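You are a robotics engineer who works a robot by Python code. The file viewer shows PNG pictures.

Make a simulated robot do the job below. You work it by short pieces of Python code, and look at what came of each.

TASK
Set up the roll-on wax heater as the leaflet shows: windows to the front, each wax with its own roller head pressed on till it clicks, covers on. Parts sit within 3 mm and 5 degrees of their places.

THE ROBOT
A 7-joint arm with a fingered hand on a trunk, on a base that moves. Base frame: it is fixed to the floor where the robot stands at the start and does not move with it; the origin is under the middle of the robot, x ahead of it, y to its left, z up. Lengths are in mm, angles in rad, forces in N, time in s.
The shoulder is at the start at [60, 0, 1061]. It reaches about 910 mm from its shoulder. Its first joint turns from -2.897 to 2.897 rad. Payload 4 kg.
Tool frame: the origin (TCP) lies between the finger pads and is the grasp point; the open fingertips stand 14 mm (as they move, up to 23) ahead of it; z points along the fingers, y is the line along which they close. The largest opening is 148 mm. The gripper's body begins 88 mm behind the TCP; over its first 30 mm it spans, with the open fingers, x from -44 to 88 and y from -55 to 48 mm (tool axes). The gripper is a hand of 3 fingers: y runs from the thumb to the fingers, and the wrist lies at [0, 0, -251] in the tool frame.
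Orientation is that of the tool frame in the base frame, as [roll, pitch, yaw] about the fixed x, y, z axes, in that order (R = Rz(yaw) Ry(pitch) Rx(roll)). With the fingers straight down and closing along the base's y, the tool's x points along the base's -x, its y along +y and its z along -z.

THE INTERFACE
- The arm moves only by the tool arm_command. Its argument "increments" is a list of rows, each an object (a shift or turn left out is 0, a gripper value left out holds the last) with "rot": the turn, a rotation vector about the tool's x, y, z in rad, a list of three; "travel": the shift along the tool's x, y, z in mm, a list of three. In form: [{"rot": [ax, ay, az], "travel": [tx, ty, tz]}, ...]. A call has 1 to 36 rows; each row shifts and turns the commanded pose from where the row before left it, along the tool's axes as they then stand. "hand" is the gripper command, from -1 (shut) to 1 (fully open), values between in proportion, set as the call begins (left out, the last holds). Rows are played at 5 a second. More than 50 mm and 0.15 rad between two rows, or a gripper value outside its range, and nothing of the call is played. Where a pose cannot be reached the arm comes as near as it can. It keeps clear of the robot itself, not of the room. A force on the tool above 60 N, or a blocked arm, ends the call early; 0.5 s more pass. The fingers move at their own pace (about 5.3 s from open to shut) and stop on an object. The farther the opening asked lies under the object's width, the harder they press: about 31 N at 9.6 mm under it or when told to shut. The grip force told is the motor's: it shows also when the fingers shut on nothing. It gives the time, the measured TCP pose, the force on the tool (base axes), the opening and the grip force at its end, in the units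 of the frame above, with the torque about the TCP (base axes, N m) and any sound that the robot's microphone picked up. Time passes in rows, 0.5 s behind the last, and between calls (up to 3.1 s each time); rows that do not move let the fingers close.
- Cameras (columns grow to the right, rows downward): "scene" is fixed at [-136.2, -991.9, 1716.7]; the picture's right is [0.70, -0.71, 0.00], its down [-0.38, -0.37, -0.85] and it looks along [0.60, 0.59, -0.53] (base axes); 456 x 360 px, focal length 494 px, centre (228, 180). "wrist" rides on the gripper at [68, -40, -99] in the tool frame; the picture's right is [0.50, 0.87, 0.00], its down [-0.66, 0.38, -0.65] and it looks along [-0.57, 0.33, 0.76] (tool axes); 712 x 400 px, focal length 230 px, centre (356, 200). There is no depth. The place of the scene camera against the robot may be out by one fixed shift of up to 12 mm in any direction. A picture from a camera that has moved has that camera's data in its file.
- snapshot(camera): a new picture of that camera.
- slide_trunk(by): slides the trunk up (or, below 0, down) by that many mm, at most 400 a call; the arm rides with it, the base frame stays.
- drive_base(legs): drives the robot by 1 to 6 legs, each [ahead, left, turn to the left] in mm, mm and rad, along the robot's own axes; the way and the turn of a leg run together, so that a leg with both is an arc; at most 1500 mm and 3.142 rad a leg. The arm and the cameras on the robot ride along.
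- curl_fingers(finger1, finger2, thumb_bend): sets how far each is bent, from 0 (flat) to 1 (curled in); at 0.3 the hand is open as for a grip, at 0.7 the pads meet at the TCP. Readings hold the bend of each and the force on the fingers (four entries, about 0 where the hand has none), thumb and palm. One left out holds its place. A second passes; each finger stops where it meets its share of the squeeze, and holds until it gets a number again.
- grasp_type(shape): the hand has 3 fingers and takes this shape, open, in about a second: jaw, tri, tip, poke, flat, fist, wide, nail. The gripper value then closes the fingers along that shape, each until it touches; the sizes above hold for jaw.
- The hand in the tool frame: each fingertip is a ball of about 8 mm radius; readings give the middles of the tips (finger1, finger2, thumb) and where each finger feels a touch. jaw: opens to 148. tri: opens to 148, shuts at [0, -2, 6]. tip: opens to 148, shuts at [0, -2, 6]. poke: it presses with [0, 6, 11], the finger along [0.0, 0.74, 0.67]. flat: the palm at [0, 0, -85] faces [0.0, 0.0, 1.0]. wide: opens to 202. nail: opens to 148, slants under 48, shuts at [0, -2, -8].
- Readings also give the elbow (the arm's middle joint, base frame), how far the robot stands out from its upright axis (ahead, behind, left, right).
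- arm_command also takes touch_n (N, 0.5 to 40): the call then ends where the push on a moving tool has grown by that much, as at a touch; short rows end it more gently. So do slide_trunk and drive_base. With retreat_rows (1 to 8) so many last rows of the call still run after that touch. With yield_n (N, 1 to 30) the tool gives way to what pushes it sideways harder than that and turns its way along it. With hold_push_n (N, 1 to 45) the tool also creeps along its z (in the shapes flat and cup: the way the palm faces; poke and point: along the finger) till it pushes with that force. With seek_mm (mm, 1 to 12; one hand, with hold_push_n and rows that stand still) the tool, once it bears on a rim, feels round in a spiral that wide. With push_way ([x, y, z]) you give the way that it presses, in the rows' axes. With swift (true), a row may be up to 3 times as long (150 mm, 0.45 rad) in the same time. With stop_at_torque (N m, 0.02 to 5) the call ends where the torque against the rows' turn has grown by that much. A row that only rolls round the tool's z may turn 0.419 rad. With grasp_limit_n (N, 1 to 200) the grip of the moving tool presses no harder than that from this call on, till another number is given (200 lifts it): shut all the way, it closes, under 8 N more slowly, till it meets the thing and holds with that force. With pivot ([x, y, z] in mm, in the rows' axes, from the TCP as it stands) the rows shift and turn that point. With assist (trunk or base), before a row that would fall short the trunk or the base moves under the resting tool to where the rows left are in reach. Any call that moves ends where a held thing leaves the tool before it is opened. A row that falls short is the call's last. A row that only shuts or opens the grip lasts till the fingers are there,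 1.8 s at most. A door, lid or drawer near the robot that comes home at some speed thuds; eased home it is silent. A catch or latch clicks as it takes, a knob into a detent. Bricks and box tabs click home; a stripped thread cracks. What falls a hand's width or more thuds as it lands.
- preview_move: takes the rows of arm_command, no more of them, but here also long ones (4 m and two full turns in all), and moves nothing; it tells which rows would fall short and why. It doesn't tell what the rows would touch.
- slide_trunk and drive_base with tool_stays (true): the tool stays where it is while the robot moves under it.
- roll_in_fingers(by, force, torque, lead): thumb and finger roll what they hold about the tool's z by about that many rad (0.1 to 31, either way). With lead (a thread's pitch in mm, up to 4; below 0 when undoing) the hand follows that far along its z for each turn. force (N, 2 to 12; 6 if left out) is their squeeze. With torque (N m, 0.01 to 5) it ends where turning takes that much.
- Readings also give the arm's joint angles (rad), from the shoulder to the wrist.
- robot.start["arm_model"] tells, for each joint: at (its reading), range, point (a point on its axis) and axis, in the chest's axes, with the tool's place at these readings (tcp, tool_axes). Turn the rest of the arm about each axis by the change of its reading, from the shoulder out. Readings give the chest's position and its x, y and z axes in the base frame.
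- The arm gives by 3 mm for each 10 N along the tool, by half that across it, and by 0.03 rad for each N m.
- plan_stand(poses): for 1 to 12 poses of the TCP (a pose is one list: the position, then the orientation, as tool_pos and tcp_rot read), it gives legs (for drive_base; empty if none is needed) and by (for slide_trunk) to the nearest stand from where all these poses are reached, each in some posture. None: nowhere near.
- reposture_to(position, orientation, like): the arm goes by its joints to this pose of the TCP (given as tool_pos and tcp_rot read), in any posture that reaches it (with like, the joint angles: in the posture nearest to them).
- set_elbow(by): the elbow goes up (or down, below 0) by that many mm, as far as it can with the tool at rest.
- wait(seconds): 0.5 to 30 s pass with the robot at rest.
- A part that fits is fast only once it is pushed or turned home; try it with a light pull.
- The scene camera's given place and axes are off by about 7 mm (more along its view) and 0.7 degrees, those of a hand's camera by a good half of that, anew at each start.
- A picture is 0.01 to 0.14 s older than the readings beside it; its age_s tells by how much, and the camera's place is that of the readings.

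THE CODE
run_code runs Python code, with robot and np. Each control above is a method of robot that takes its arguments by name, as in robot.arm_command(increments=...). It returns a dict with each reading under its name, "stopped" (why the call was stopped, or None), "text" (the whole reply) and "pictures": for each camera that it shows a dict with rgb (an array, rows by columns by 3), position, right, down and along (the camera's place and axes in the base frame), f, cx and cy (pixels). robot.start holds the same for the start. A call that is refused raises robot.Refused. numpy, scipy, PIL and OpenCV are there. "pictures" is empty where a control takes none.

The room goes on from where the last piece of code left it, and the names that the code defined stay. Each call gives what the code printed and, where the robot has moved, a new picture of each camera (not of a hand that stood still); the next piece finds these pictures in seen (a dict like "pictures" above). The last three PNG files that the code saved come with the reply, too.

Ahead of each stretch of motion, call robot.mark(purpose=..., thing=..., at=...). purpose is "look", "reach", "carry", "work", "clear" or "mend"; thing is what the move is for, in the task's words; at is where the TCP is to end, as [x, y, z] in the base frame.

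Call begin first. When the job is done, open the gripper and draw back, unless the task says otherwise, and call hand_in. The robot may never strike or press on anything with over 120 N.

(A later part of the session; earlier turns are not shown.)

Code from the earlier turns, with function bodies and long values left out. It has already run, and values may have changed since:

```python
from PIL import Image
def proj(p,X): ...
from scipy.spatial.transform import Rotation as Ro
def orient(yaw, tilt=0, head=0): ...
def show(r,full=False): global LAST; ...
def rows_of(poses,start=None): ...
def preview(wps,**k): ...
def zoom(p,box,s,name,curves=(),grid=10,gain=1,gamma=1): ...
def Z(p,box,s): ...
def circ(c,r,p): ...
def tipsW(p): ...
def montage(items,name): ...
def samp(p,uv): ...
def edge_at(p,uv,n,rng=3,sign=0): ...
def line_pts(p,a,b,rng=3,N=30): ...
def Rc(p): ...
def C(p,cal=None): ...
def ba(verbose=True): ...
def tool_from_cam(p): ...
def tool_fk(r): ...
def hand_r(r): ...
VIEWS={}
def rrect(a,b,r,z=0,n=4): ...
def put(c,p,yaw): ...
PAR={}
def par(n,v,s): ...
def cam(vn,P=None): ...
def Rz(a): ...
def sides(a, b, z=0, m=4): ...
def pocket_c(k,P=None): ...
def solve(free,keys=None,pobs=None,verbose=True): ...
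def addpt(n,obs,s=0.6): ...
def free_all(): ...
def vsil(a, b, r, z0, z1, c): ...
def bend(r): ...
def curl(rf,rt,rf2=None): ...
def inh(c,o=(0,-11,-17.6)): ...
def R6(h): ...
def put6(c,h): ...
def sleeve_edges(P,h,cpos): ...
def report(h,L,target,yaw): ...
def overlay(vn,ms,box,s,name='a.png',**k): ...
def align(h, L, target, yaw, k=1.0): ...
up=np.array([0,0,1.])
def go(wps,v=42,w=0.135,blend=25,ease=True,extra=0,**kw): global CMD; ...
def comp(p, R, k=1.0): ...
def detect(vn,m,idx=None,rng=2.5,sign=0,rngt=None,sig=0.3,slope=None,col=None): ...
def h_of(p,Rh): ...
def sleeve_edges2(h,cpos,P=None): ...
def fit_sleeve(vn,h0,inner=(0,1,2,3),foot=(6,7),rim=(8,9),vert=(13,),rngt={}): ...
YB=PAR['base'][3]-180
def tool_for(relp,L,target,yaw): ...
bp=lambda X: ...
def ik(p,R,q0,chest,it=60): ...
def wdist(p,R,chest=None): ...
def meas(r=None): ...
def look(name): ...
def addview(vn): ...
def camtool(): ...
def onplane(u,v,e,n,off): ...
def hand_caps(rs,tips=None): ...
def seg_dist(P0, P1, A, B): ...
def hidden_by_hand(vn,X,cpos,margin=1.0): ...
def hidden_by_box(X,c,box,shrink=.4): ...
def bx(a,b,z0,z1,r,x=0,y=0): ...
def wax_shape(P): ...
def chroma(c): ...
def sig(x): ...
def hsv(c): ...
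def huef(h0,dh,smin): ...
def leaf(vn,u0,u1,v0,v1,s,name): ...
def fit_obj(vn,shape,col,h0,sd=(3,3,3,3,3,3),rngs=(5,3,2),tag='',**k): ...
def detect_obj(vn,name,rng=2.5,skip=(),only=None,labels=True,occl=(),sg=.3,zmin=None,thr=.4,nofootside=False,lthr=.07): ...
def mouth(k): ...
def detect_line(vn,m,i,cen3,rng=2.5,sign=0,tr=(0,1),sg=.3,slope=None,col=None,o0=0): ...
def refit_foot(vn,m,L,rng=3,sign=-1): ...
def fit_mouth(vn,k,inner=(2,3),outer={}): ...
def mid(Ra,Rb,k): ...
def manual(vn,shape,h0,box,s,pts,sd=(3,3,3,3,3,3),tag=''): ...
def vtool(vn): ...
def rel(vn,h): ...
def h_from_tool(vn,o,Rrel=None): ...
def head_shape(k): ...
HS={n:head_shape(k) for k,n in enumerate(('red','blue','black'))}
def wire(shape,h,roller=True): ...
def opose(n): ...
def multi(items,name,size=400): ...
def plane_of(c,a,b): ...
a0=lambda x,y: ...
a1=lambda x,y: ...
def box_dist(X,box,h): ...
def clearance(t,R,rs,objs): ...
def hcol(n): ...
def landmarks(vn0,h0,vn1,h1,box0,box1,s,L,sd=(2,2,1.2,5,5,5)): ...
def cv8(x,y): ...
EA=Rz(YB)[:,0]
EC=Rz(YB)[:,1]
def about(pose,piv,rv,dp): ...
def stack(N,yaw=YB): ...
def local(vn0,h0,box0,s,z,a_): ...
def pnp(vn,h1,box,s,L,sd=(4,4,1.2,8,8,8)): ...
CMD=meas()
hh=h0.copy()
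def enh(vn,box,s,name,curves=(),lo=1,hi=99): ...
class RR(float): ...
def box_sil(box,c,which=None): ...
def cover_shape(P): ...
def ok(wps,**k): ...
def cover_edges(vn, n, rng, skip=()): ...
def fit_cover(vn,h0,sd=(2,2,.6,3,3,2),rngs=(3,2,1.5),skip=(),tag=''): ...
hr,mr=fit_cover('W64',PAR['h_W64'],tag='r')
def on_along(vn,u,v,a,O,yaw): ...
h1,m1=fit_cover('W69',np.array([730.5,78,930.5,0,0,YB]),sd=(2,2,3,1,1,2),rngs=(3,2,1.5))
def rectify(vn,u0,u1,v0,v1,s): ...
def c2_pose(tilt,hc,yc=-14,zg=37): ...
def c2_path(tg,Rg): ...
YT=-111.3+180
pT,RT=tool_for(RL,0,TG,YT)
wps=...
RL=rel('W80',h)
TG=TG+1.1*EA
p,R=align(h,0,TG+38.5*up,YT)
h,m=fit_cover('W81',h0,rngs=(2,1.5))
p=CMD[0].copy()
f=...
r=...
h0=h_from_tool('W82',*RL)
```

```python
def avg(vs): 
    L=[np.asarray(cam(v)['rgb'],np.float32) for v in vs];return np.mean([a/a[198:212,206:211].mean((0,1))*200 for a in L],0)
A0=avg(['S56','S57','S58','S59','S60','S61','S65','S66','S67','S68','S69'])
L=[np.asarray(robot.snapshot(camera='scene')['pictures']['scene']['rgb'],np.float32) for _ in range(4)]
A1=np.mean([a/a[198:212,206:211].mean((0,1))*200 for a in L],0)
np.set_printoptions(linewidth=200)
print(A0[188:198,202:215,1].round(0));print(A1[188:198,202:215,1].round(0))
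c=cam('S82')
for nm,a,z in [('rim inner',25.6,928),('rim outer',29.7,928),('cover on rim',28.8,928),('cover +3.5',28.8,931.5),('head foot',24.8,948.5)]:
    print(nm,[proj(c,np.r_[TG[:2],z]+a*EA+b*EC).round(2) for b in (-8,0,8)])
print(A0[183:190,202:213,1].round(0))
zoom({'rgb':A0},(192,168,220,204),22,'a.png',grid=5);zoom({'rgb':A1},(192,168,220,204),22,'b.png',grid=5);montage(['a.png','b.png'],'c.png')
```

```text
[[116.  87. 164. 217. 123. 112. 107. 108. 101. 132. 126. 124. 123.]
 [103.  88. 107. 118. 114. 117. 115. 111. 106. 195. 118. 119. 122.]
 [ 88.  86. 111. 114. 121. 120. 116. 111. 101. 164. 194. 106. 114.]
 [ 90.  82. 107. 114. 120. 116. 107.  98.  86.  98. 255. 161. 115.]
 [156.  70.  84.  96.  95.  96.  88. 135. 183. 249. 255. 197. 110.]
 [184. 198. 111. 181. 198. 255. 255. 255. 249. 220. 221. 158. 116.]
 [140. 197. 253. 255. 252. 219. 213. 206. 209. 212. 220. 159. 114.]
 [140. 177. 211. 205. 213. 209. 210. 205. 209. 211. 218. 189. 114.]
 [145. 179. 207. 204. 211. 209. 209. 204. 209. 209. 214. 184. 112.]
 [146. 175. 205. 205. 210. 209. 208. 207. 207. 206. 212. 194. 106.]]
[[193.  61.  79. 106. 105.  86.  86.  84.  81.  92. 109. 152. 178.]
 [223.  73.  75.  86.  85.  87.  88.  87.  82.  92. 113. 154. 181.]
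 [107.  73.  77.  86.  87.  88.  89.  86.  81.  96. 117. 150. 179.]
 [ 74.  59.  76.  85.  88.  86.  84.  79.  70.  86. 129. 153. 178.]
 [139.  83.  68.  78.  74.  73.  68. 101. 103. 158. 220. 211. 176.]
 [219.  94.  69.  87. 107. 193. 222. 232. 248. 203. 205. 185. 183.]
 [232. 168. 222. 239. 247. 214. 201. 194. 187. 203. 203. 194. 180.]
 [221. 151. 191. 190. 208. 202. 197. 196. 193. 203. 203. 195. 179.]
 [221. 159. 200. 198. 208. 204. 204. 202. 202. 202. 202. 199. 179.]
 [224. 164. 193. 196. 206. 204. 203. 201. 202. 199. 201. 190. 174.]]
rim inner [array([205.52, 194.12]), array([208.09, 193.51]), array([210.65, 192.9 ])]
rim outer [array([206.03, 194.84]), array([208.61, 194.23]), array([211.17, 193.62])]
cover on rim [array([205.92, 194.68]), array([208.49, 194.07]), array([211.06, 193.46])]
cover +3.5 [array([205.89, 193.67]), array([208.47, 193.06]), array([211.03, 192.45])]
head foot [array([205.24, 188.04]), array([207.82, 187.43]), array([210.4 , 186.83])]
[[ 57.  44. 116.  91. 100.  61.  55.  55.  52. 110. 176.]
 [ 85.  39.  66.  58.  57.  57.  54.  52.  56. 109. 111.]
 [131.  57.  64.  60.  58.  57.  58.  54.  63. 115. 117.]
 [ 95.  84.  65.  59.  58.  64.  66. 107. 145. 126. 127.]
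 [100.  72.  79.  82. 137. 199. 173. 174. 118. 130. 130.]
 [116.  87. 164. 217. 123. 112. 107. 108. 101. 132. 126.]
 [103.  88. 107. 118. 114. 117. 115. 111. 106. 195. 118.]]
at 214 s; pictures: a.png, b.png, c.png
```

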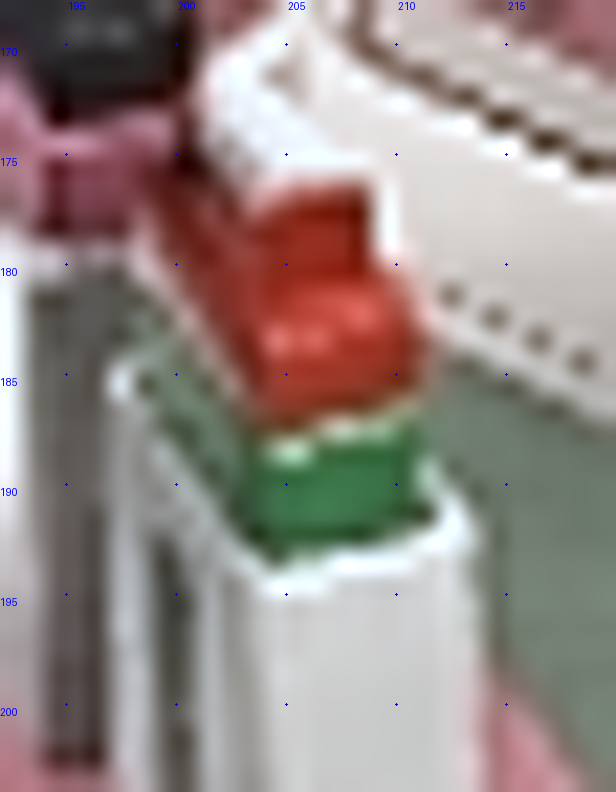

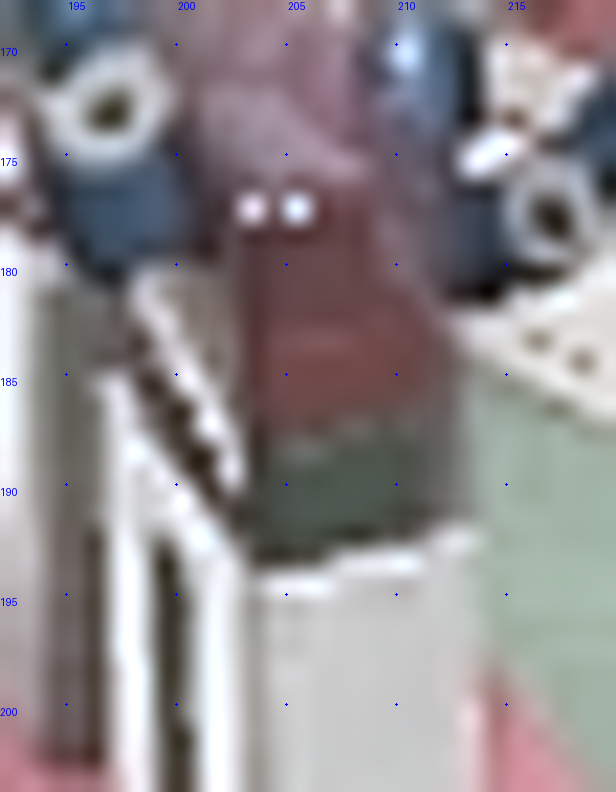

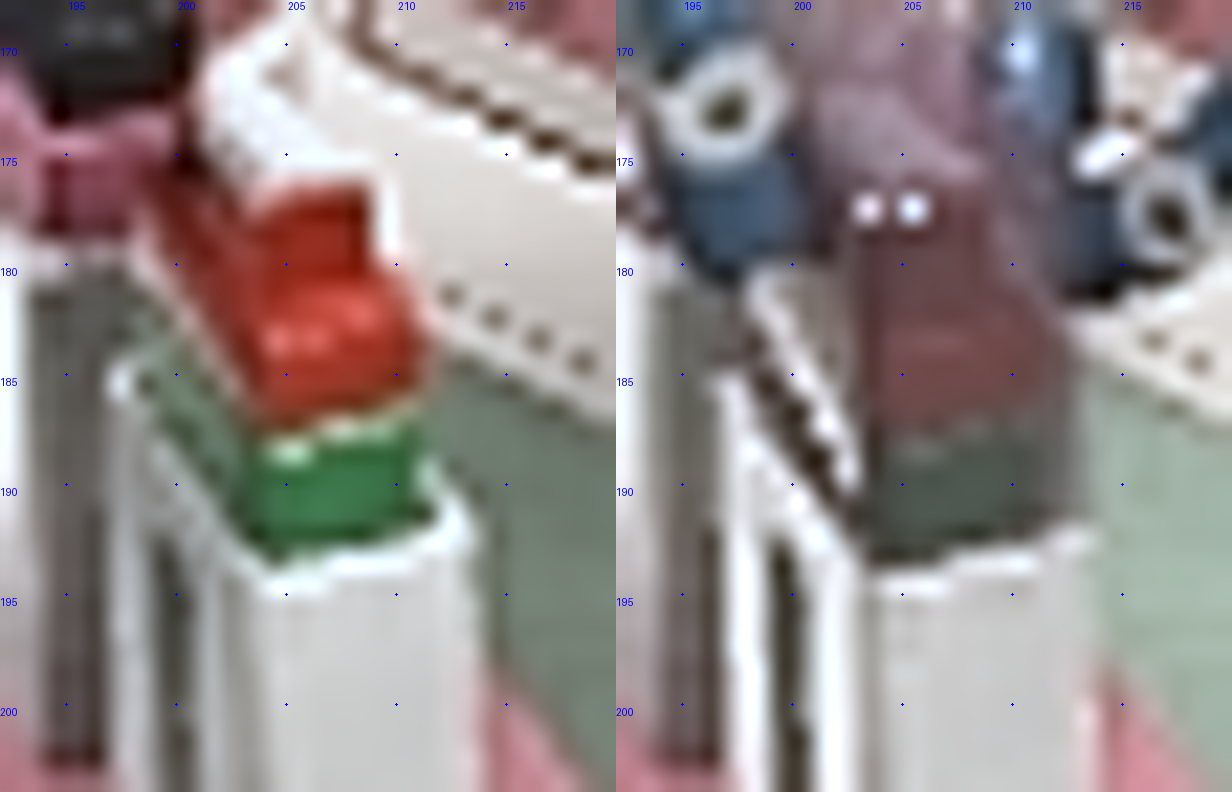

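```python
pe=np.array([545.,-25,1075])
robot.mark(purpose='clear',thing='cover',at=[float(x) for x in pe])
r=go([(CMD[0]+2*up,CMD[1])],v=3.3,blend=0,ease=False)
r=curl(36,52)
look('83')
wps=[(CMD[0]+70*up,CMD[1]),(pe,orient(YB))]
if ok(wps) and max(r['finger forces'])<1:
    r=go(wps,extra=0)
    look('84')
    zoom(cam('S84'),(160,130,240,240),8,'c.png',grid=0)
    zoom(cam('W84'),(400,0,640,240),4,'b.png',grid=0)
zoom(cam('W83'),(280,70,410,240),6,'a.png')
```

```text
clock: 213.9 | tool_pos: [683.9, -84.0, 971.9] | tcp_rot: [-2.949, -0.003, 1.202] | contact_force: [0.7, 0.0, 1.0] | ft_torque: [-0.01, 0.0, 0.0] | opening: 31.2 | grip_force: 13.9 | bend: [0.67, 0.66, 0.55] | finger forces: [6.3, 7.7, 0.0, 0.1, 14.0, 0.1] | fingertips: [[10.6, 9.2, 4.3], [-11.8, 10.5, 5.4], [-0.2, -35.0, 6.3]] | touch: [[10.6, 3.7, 9.9], [-13.3, 4.5, 10.4], [-0.6, -31.3, 4.9]] | joint angles: [-1.187, 0.862, -1.227, 1.543, 0.874, 1.518, 0.227] | joints allow a turn about the tool's z of: [2.967, -3.665] | chest position: [216.9, -317.0, 1060.5]
  rows 1 at [682.873 -83.918 971.541] err [-0.129  0.163  2.063] [ 0.18  0.2  -0.14]
clock: 215.1 | tool_pos: [683.8, -83.9, 971.5] | tcp_rot: [-2.949, -0.003, 1.202] | contact_force: [0.2, -0.4, 0.0] | mean force: [-0.03, 0.26, 0.1] | ft_torque: [-0.02, -0.02, 0.01] | opening: 64.3 | grip_force: 0.0 | bend: [0.54, 0.54, 0.46] | finger forces: [0.0, 0.0, 0.0, 0.0, 0.0, 0.1] | fingertips: [[33.6, 18.7, 6.3], [-33.1, 18.8, 6.0], [0.2, -53.3, 5.9]] | joint angles: [-1.187, 0.862, -1.227, 1.545, 0.874, 1.517, 0.225] | chest position: [216.9, -317.0, 1060.5]
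Traceback (most recent call last):
  File "code136", line 5, in <module>
    look('83')
    ~~~~^^^^^^
  File "code34", line 11, in look
    W=avg('wrist');t,R=meas();W['tool']=(t,R);W['position']=t+R@TC;W['right'],W['down'],W['along']=(R@RTC).T;VIEWS['W'+name]=W
  File "code135", line 2, in avg
    L=[np.asarray(cam(v)['rgb'],np.float32) for v in vs];return np.mean([a/a[198:212,206:211].mean((0,1))*200 for a in L],0)
                  ~~~^^^
  File "code17", line 11, in cam
    P=P or PAR;p=VIEWS[vn];x=P[p['cam']]+(P['v'+vn] if 'v'+vn in P else 0)
                 ~~~~~^^^^
KeyError: 'w'
at 215 s; pictures: scene, wrist
```

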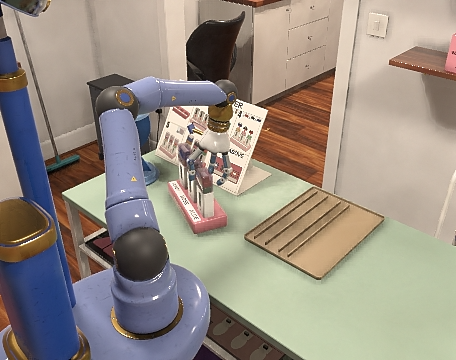

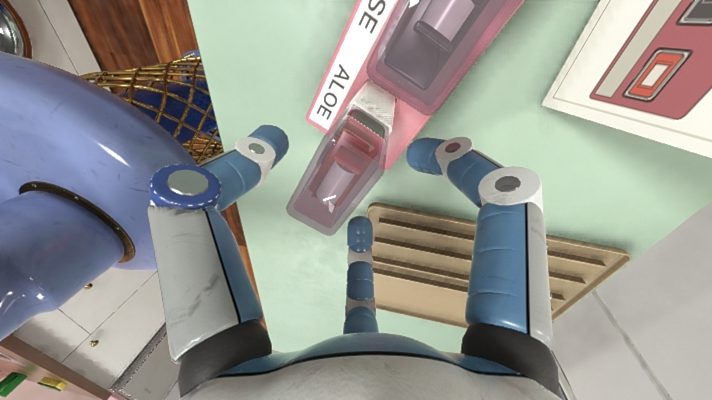

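```python
def avg(camera,n=4):
    L=[robot.snapshot(camera=camera)['pictures'][camera] for _ in range(n)]
    p={k:(np.array(v,float) if k in('position','right','down','along') else v) for k,v in L[-1].items()}
    p['rgb']=np.mean([np.asarray(q['rgb'],np.float32) for q in L],0);p['cam']=camera;return p
look('83')
wps=[(CMD[0]+70*up,CMD[1]),(pe,orient(YB))]
if ok(wps):
    r=go(wps,extra=0)
    look('84')
    zoom(cam('S84'),(160,130,240,240),8,'c.png',grid=0)
    zoom(cam('W84'),(400,0,640,240),4,'b.png',grid=0)
zoom(cam('W83'),(280,70,410,240),6,'a.png')
```

```text
7 rows: every row is in reach
fingertips at the last pose, as now bent (base frame): [[575.0, -2.0, 1071.0], [551.0, -63.0, 1071.0], [496.0, -6.0, 1072.0]]
clock: 216.9 | tool_pos: [545.9, -27.3, 1076.0] | tcp_rot: [-3.138, -0.002, 1.193] | contact_force: [-0.8, 0.3, 0.2] | ft_torque: [-0.01, 0.02, -0.01] | opening: 63.7 | grip_force: 0.0 | bend: [0.54, 0.54, 0.46] | finger forces: [0.1, 0.0, 0.0, 0.0, 0.0, 0.0] | fingertips: [[33.6, 18.7, 6.3], [-33.1, 18.8, 6.0], [0.2, -53.3, 5.9]] | joint angles: [-1.951, 0.702, -1.689, 1.758, 0.702, 1.506, 0.546] | joints allow a turn about the tool's z of: [2.793, -4.014] | chest position: [216.8, -317.0, 1061.3]
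  rows 7 at [ 546.29   -26.76  1076.755] err [ 1.29  -1.76   1.755] [ 0.14  0.19 -0.16]
at 217 s; pictures: scene, wrist, c.png, b.png, a.png
```

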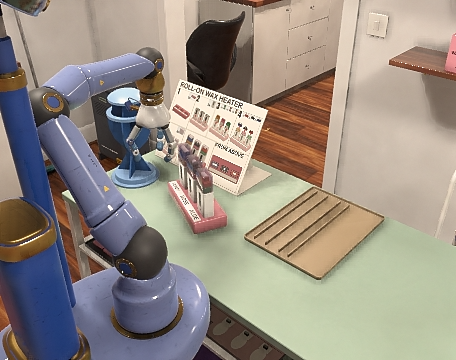

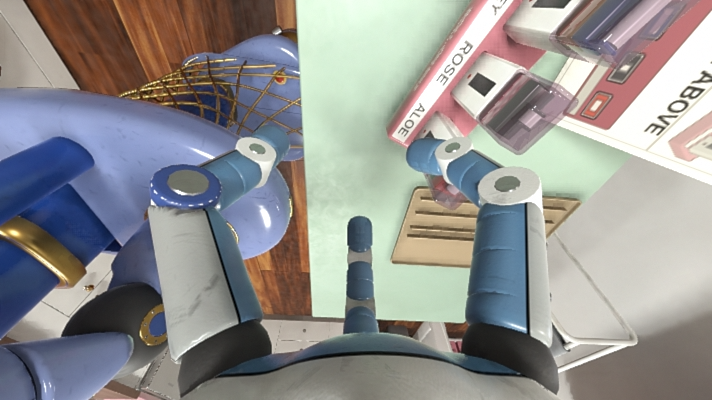

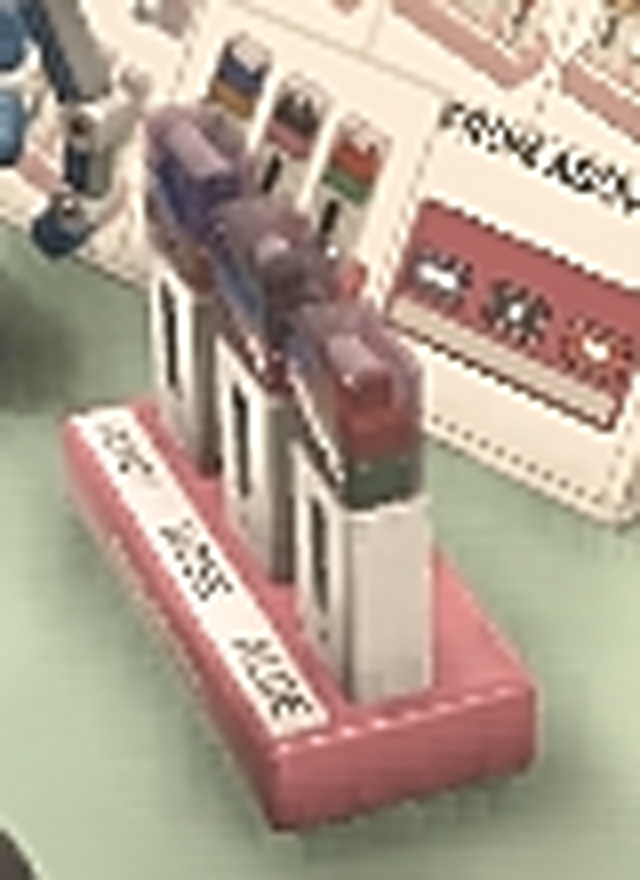

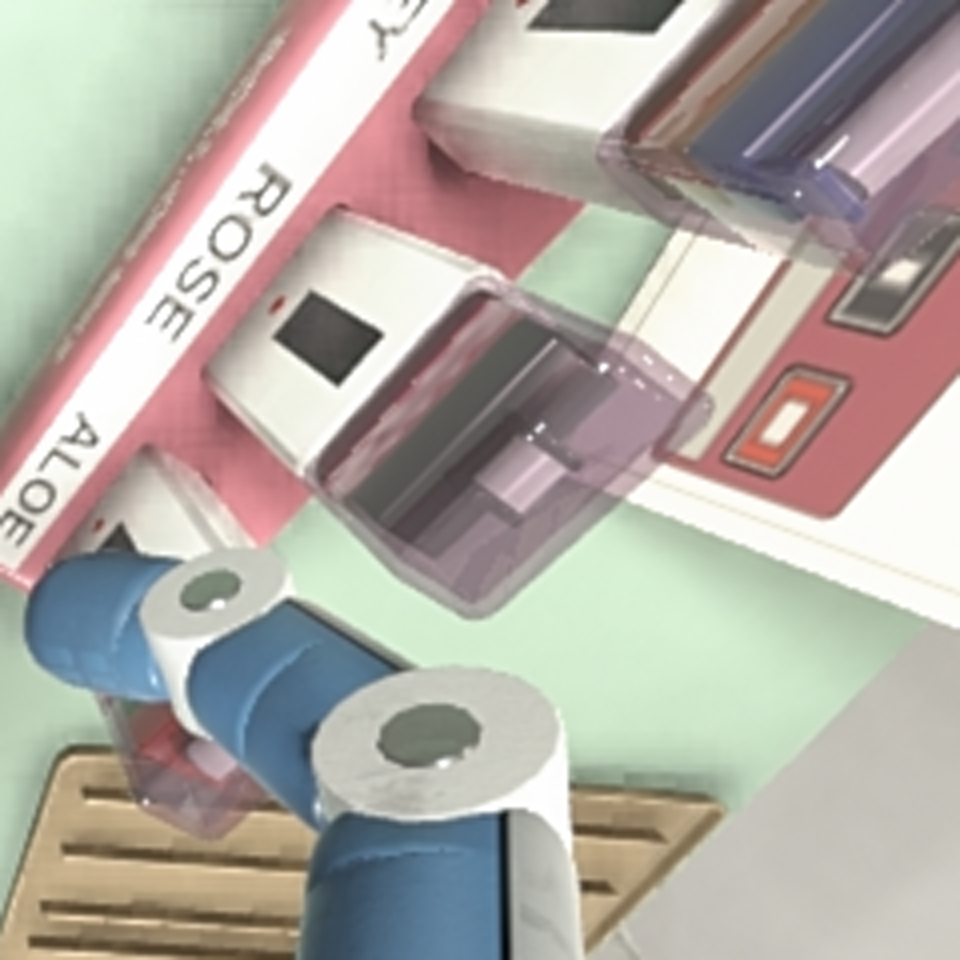

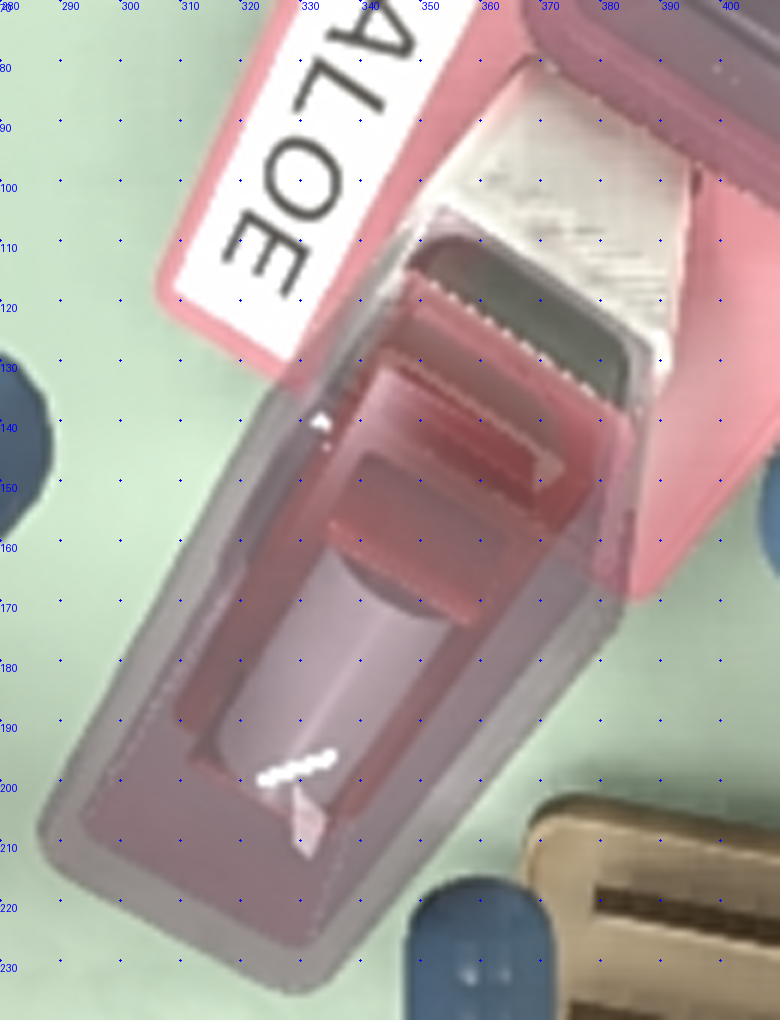

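```python
hr,mr=fit_cover('W84',np.array([700.2,-2,931,0,0,-110.5]),sd=(3,3,2,1,1,2),rngs=(4,3,2),tag='r')
hh,mh=fit_cover('W84',np.array([729.6,78,931,0,0,-110.5]),sd=(3,3,2,1,1,2),rngs=(4,3,2),tag='h')
ha,ma=fit_cover('W83',h_from_tool('W82',*RL),sd=(3,3,2,1,1,2),rngs=(4,3,2),tag='a')
hr2,_=fit_cover('W76',np.array([700.2,-2,931,0,0,-110.5]),sd=(3,3,2,1,1,2),rngs=(4,3,2),tag='r')
for nm,hx,k in(('aloe',ha,0),('rose',hr,1),('rose76',hr2,1),('honey',hh,2),('honey69',h1,2)):
    print(nm,hx.round(1),'off pocket',(Rz(YB).T@(hx[:3]-np.r_[pocket_c(k)[:2],930])).round(1),'off mouth',(Rz(YB).T@(hx[:3]-np.r_[PAR['m%d'%k][:2],930])).round(1))
c=cam('W84')
for nm,hx,al in(('rose',hr,np.linspace(-20,20,30)),('honey',hh,np.linspace(0,22,20))):
    ys=np.arange(-24,-6,0.75)
    pr=[samp(c,proj(c,put6(np.array([[a,y,0] for a in al]),hx))).mean(0)[1] for y in ys]
    print(nm,dict(zip(ys.tolist(),np.round(pr).astype(int).tolist())))
zoom(c,(465,50,585,160),9,'a.png',grid=0)
zoom(c,(500,0,640,80),8,'b.png',grid=0)
first=[v for v in VIEWS if v.startswith('S')][0]
zoom(cam(first),(0,0,456,360),2,'p.png',grid=0);zoom(cam('S84'),(0,0,456,360),2,'q.png',grid=0);montage(['p.png','q.png'],'c.png')
Image.open('a.png').save('d.png');Image.open('b.png').save('e.png')
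```

```text
Traceback (most recent call last):
  File "code138", line 1, in <module>
    hr,mr=fit_cover('W84',np.array([700.2,-2,931,0,0,-110.5]),sd=(3,3,2,1,1,2),rngs=(4,3,2),tag='r')
          ~~~~~~~~~^^^^^^^^^^^^^^^^^^^^^^^^^^^^^^^^^^^^^^^^^^^^^^^^^^^^^^^^^^^^^^^^^^^^^^^^^^^^^^^^^
  File "code114", line 24, in fit_cover
    m=cover_edges(vn,n,rg,skip);solve([n],[q for q in EDG if q[1]==m],[],verbose=rg==rngs[-1])
  File "code114", line 10, in cover_edges
    X=put6(A+np.linspace(0,1,int(L/1.5))[:,None]*(B-A),h);uv=proj(c,X)[~hidden_by_hand(vn,X,c['position'])]
                                                                        ~~~~~~~~~~~~~~^^^^^^^^^^^^^^^^^^^^
  File "code40", line 19, in hidden_by_hand
    for A,B,r in hand_caps(np.hypot(*V['tips'][:,:2].T),V['tips']): hid|=seg_dist(c,Xt,A,B)<r+margin
                                     ~^^^^^^^^
KeyError: 'tips'
at 217 s; pictures: none, as the robot has not moved
```

```python
for v in ('W83','S83','W84','S84'): VIEWS[v]['tips']=np.array(LAST['fingertips'],float)
hr,mr=fit_cover('W84',np.array([700.2,-2,931,0,0,-110.5]),sd=(3,3,2,1,1,2),rngs=(4,3,2),tag='r')
ha,ma=fit_cover('W83',h_from_tool('W82',*RL),sd=(3,3,2,1,1,2),rngs=(4,3,2),tag='a')
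hr2,_=fit_cover('W76',np.array([700.2,-2,931,0,0,-110.5]),sd=(3,3,2,1,1,2),rngs=(4,3,2),tag='r')
for nm,hx,k in(('aloe',ha,0),('rose',hr,1),('rose76',hr2,1),('honey69',h1,2)):
    print(nm,hx.round(1),'off pocket',(Rz(YB).T@(hx[:3]-np.r_[pocket_c(k)[:2],930])).round(1),'off mouth',(Rz(YB).T@(hx[:3]-np.r_[PAR['m%d'%k][:2],930])).round(1))
c=cam('W84')
for nm,hx,al in(('rose',hr,np.linspace(-20,20,30)),('honey',h1,np.linspace(3,22,20))):
    ys=np.arange(-24,-6,0.75)
    pr=[samp(c,proj(c,put6(np.array([[a,y,0] for a in al]),hx))).mean(0)[1] for y in ys]
    print(nm,dict(zip(ys.tolist(),np.round(pr).astype(int).tolist())))
first=[v for v in VIEWS if v.startswith('S')][0]
zoom(cam(first),(0,0,456,360),2,'p.png',grid=0);zoom(cam('S84'),(0,0,456,360),2,'q.png',grid=0);montage(['p.png','q.png'],'c.png')
zoom(c,(465,50,585,160),9,'a.png',grid=0)
zoom(c,(500,0,640,80),8,'b.png',grid=0)
```

```text
h_W84r [ 698.68   -3.4   932.93   -0.37   -0.68 -109.31] +- [0.43 0.29 0.51 0.37 0.58 0.58]
bad: []
h_W83a [668.44 -79.84 932.23  -0.36  -0.29  68.24] +- [0.23 0.2  0.23 0.43 0.31 0.27]
bad: []
h_W76r [ 701.79   -1.6   930.73    1.35   -3.64 -107.34] +- [0.15 0.22 0.33 0.61 0.29 0.27]
bad: [(('W76', 'h_W76r@W76', 4), 0.99)]
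aloe [668.4 -79.8 932.2  -0.4  -0.3  68.2] off pocket [-0.4 -1.   2.2] off mouth [-0.  -0.1  2.2]
rose [ 698.7   -3.4  932.9   -0.4   -0.7 -109.3] off pocket [ 2.3 -0.6  2.9] off mouth [3.4 0.6 2.9]
rose76 [ 701.8   -1.6  930.7    1.4   -3.6 -107.3] off pocket [-0.5  1.6  0.7] off mouth [0.6 2.8 0.7]
honey69 [ 729.1   78.2  932.2   -0.1    0.2 -110.3] off pocket [ 0.1 -2.   2.2] off mouth [-0.2 -1.2  2.2]
rose {-24.0: 233, -23.25: 247, -22.5: 249, -21.75: 249, -21.0: 248, -20.25: 248, -19.5: 249, -18.75: 251, -18.0: 253, -17.25: 250, -16.5: 225, -15.75: 175, -15.0: 130, -14.25: 101, -13.5: 86, -12.75: 81, -12.0: 79, -11.25: 77, -10.5: 75, -9.75: 80, -9.0: 96, -8.25: 119, -7.5: 134, -6.75: 142}
honey {-24.0: 187, -23.25: 213, -22.5: 240, -21.75: 249, -21.0: 249, -20.25: 248, -19.5: 248, -18.75: 247, -18.0: 246, -17.25: 247, -16.5: 240, -15.75: 210, -15.0: 172, -14.25: 137, -13.5: 109, -12.75: 89, -12.0: 80, -11.25: 77, -10.5: 75, -9.75: 73, -9.0: 80, -8.25: 99, -7.5: 124, -6.75: 145}
at 217 s; pictures: c.png, a.png, b.png
```

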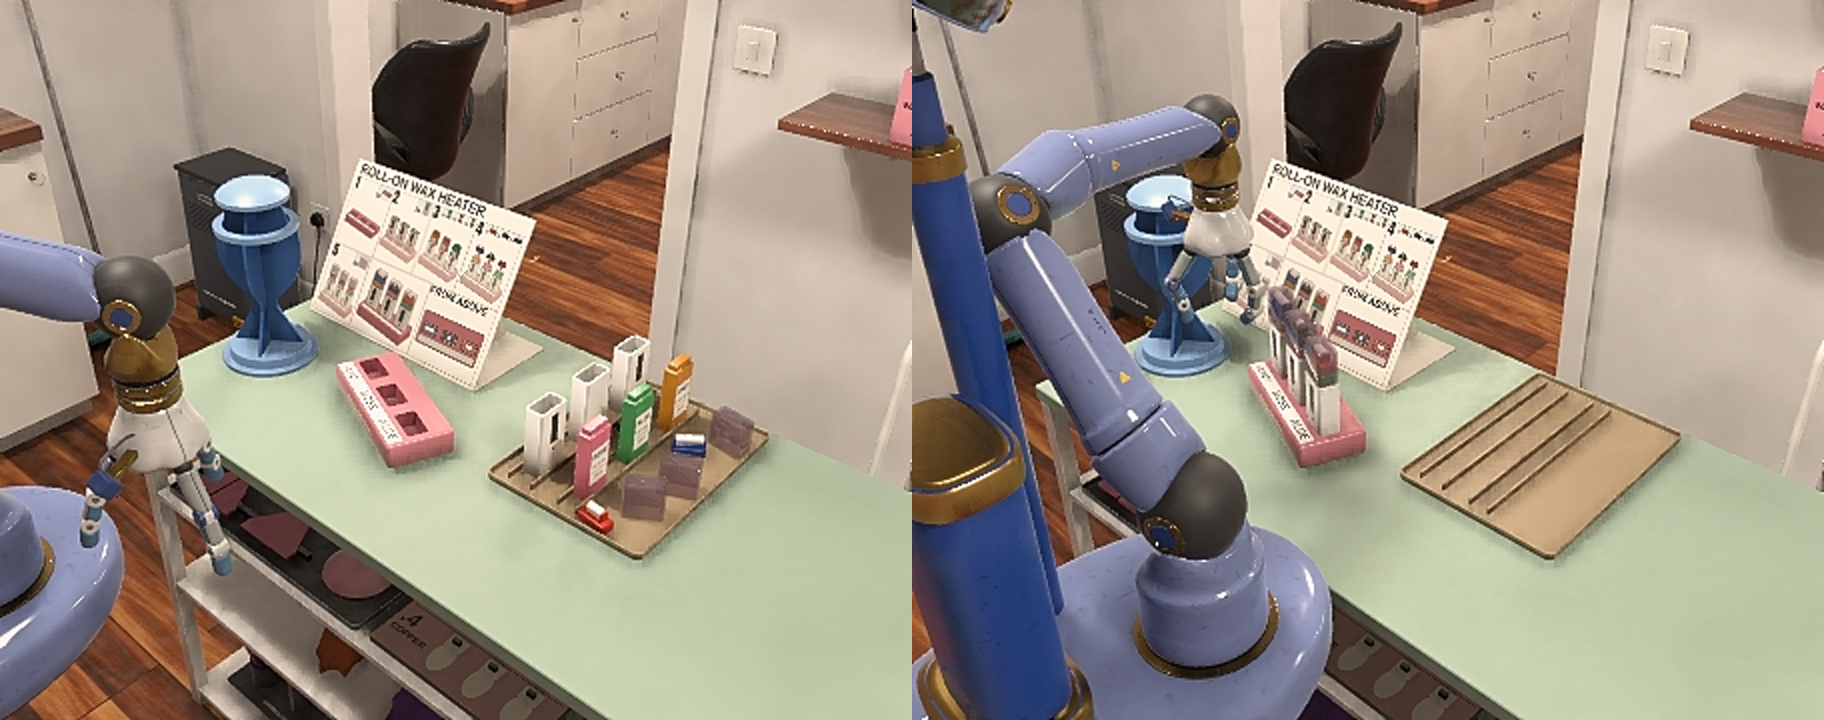

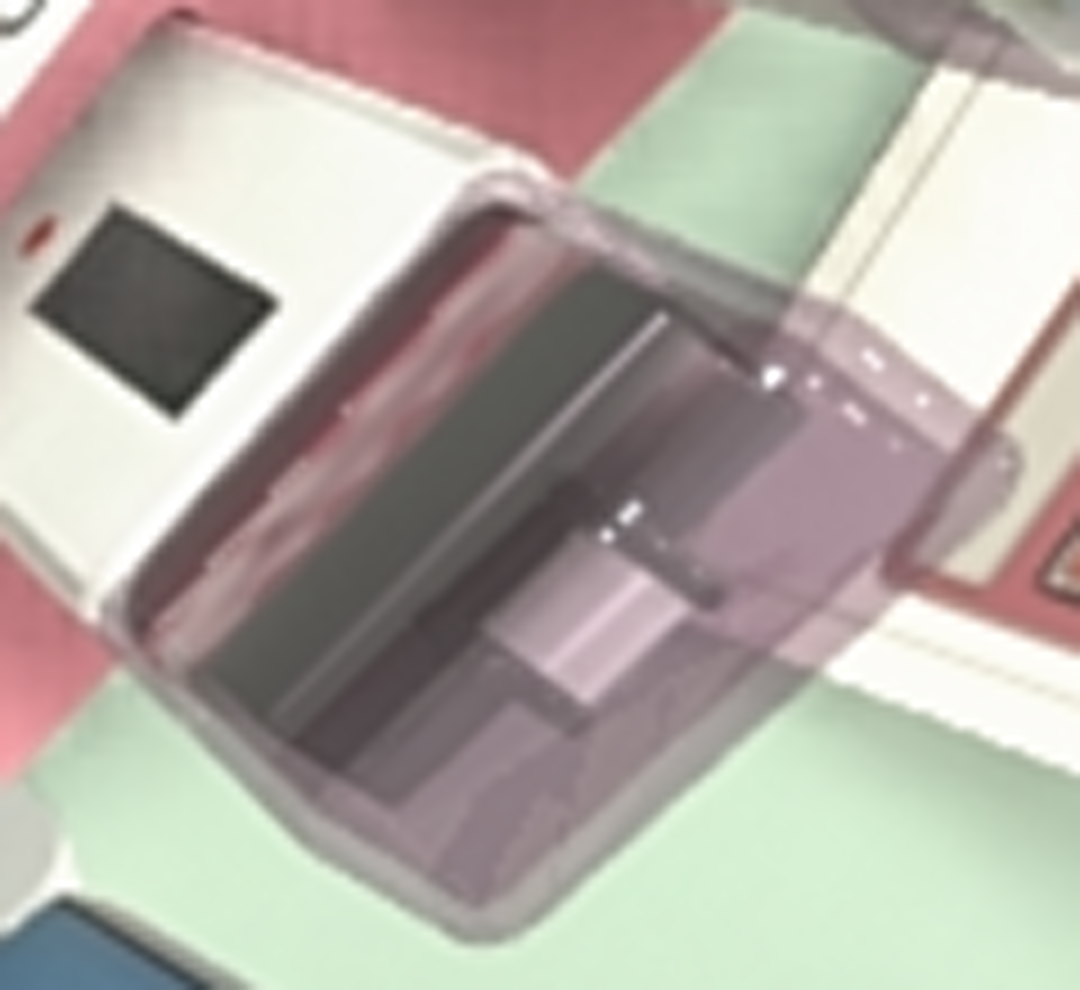

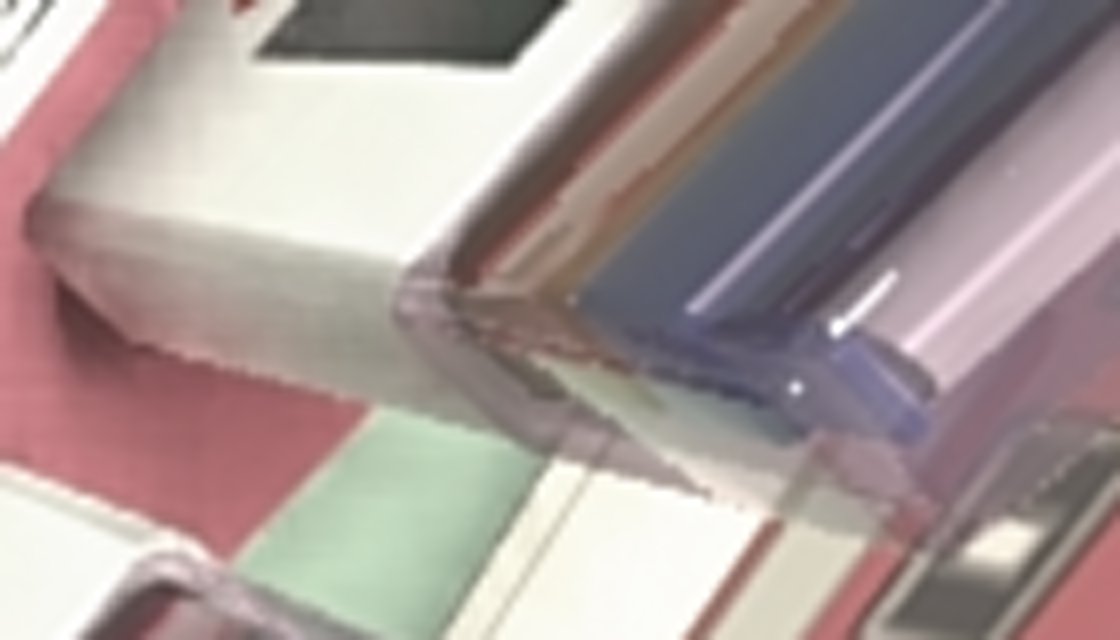

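Request:
hand_in()

```text
Handed in.
```

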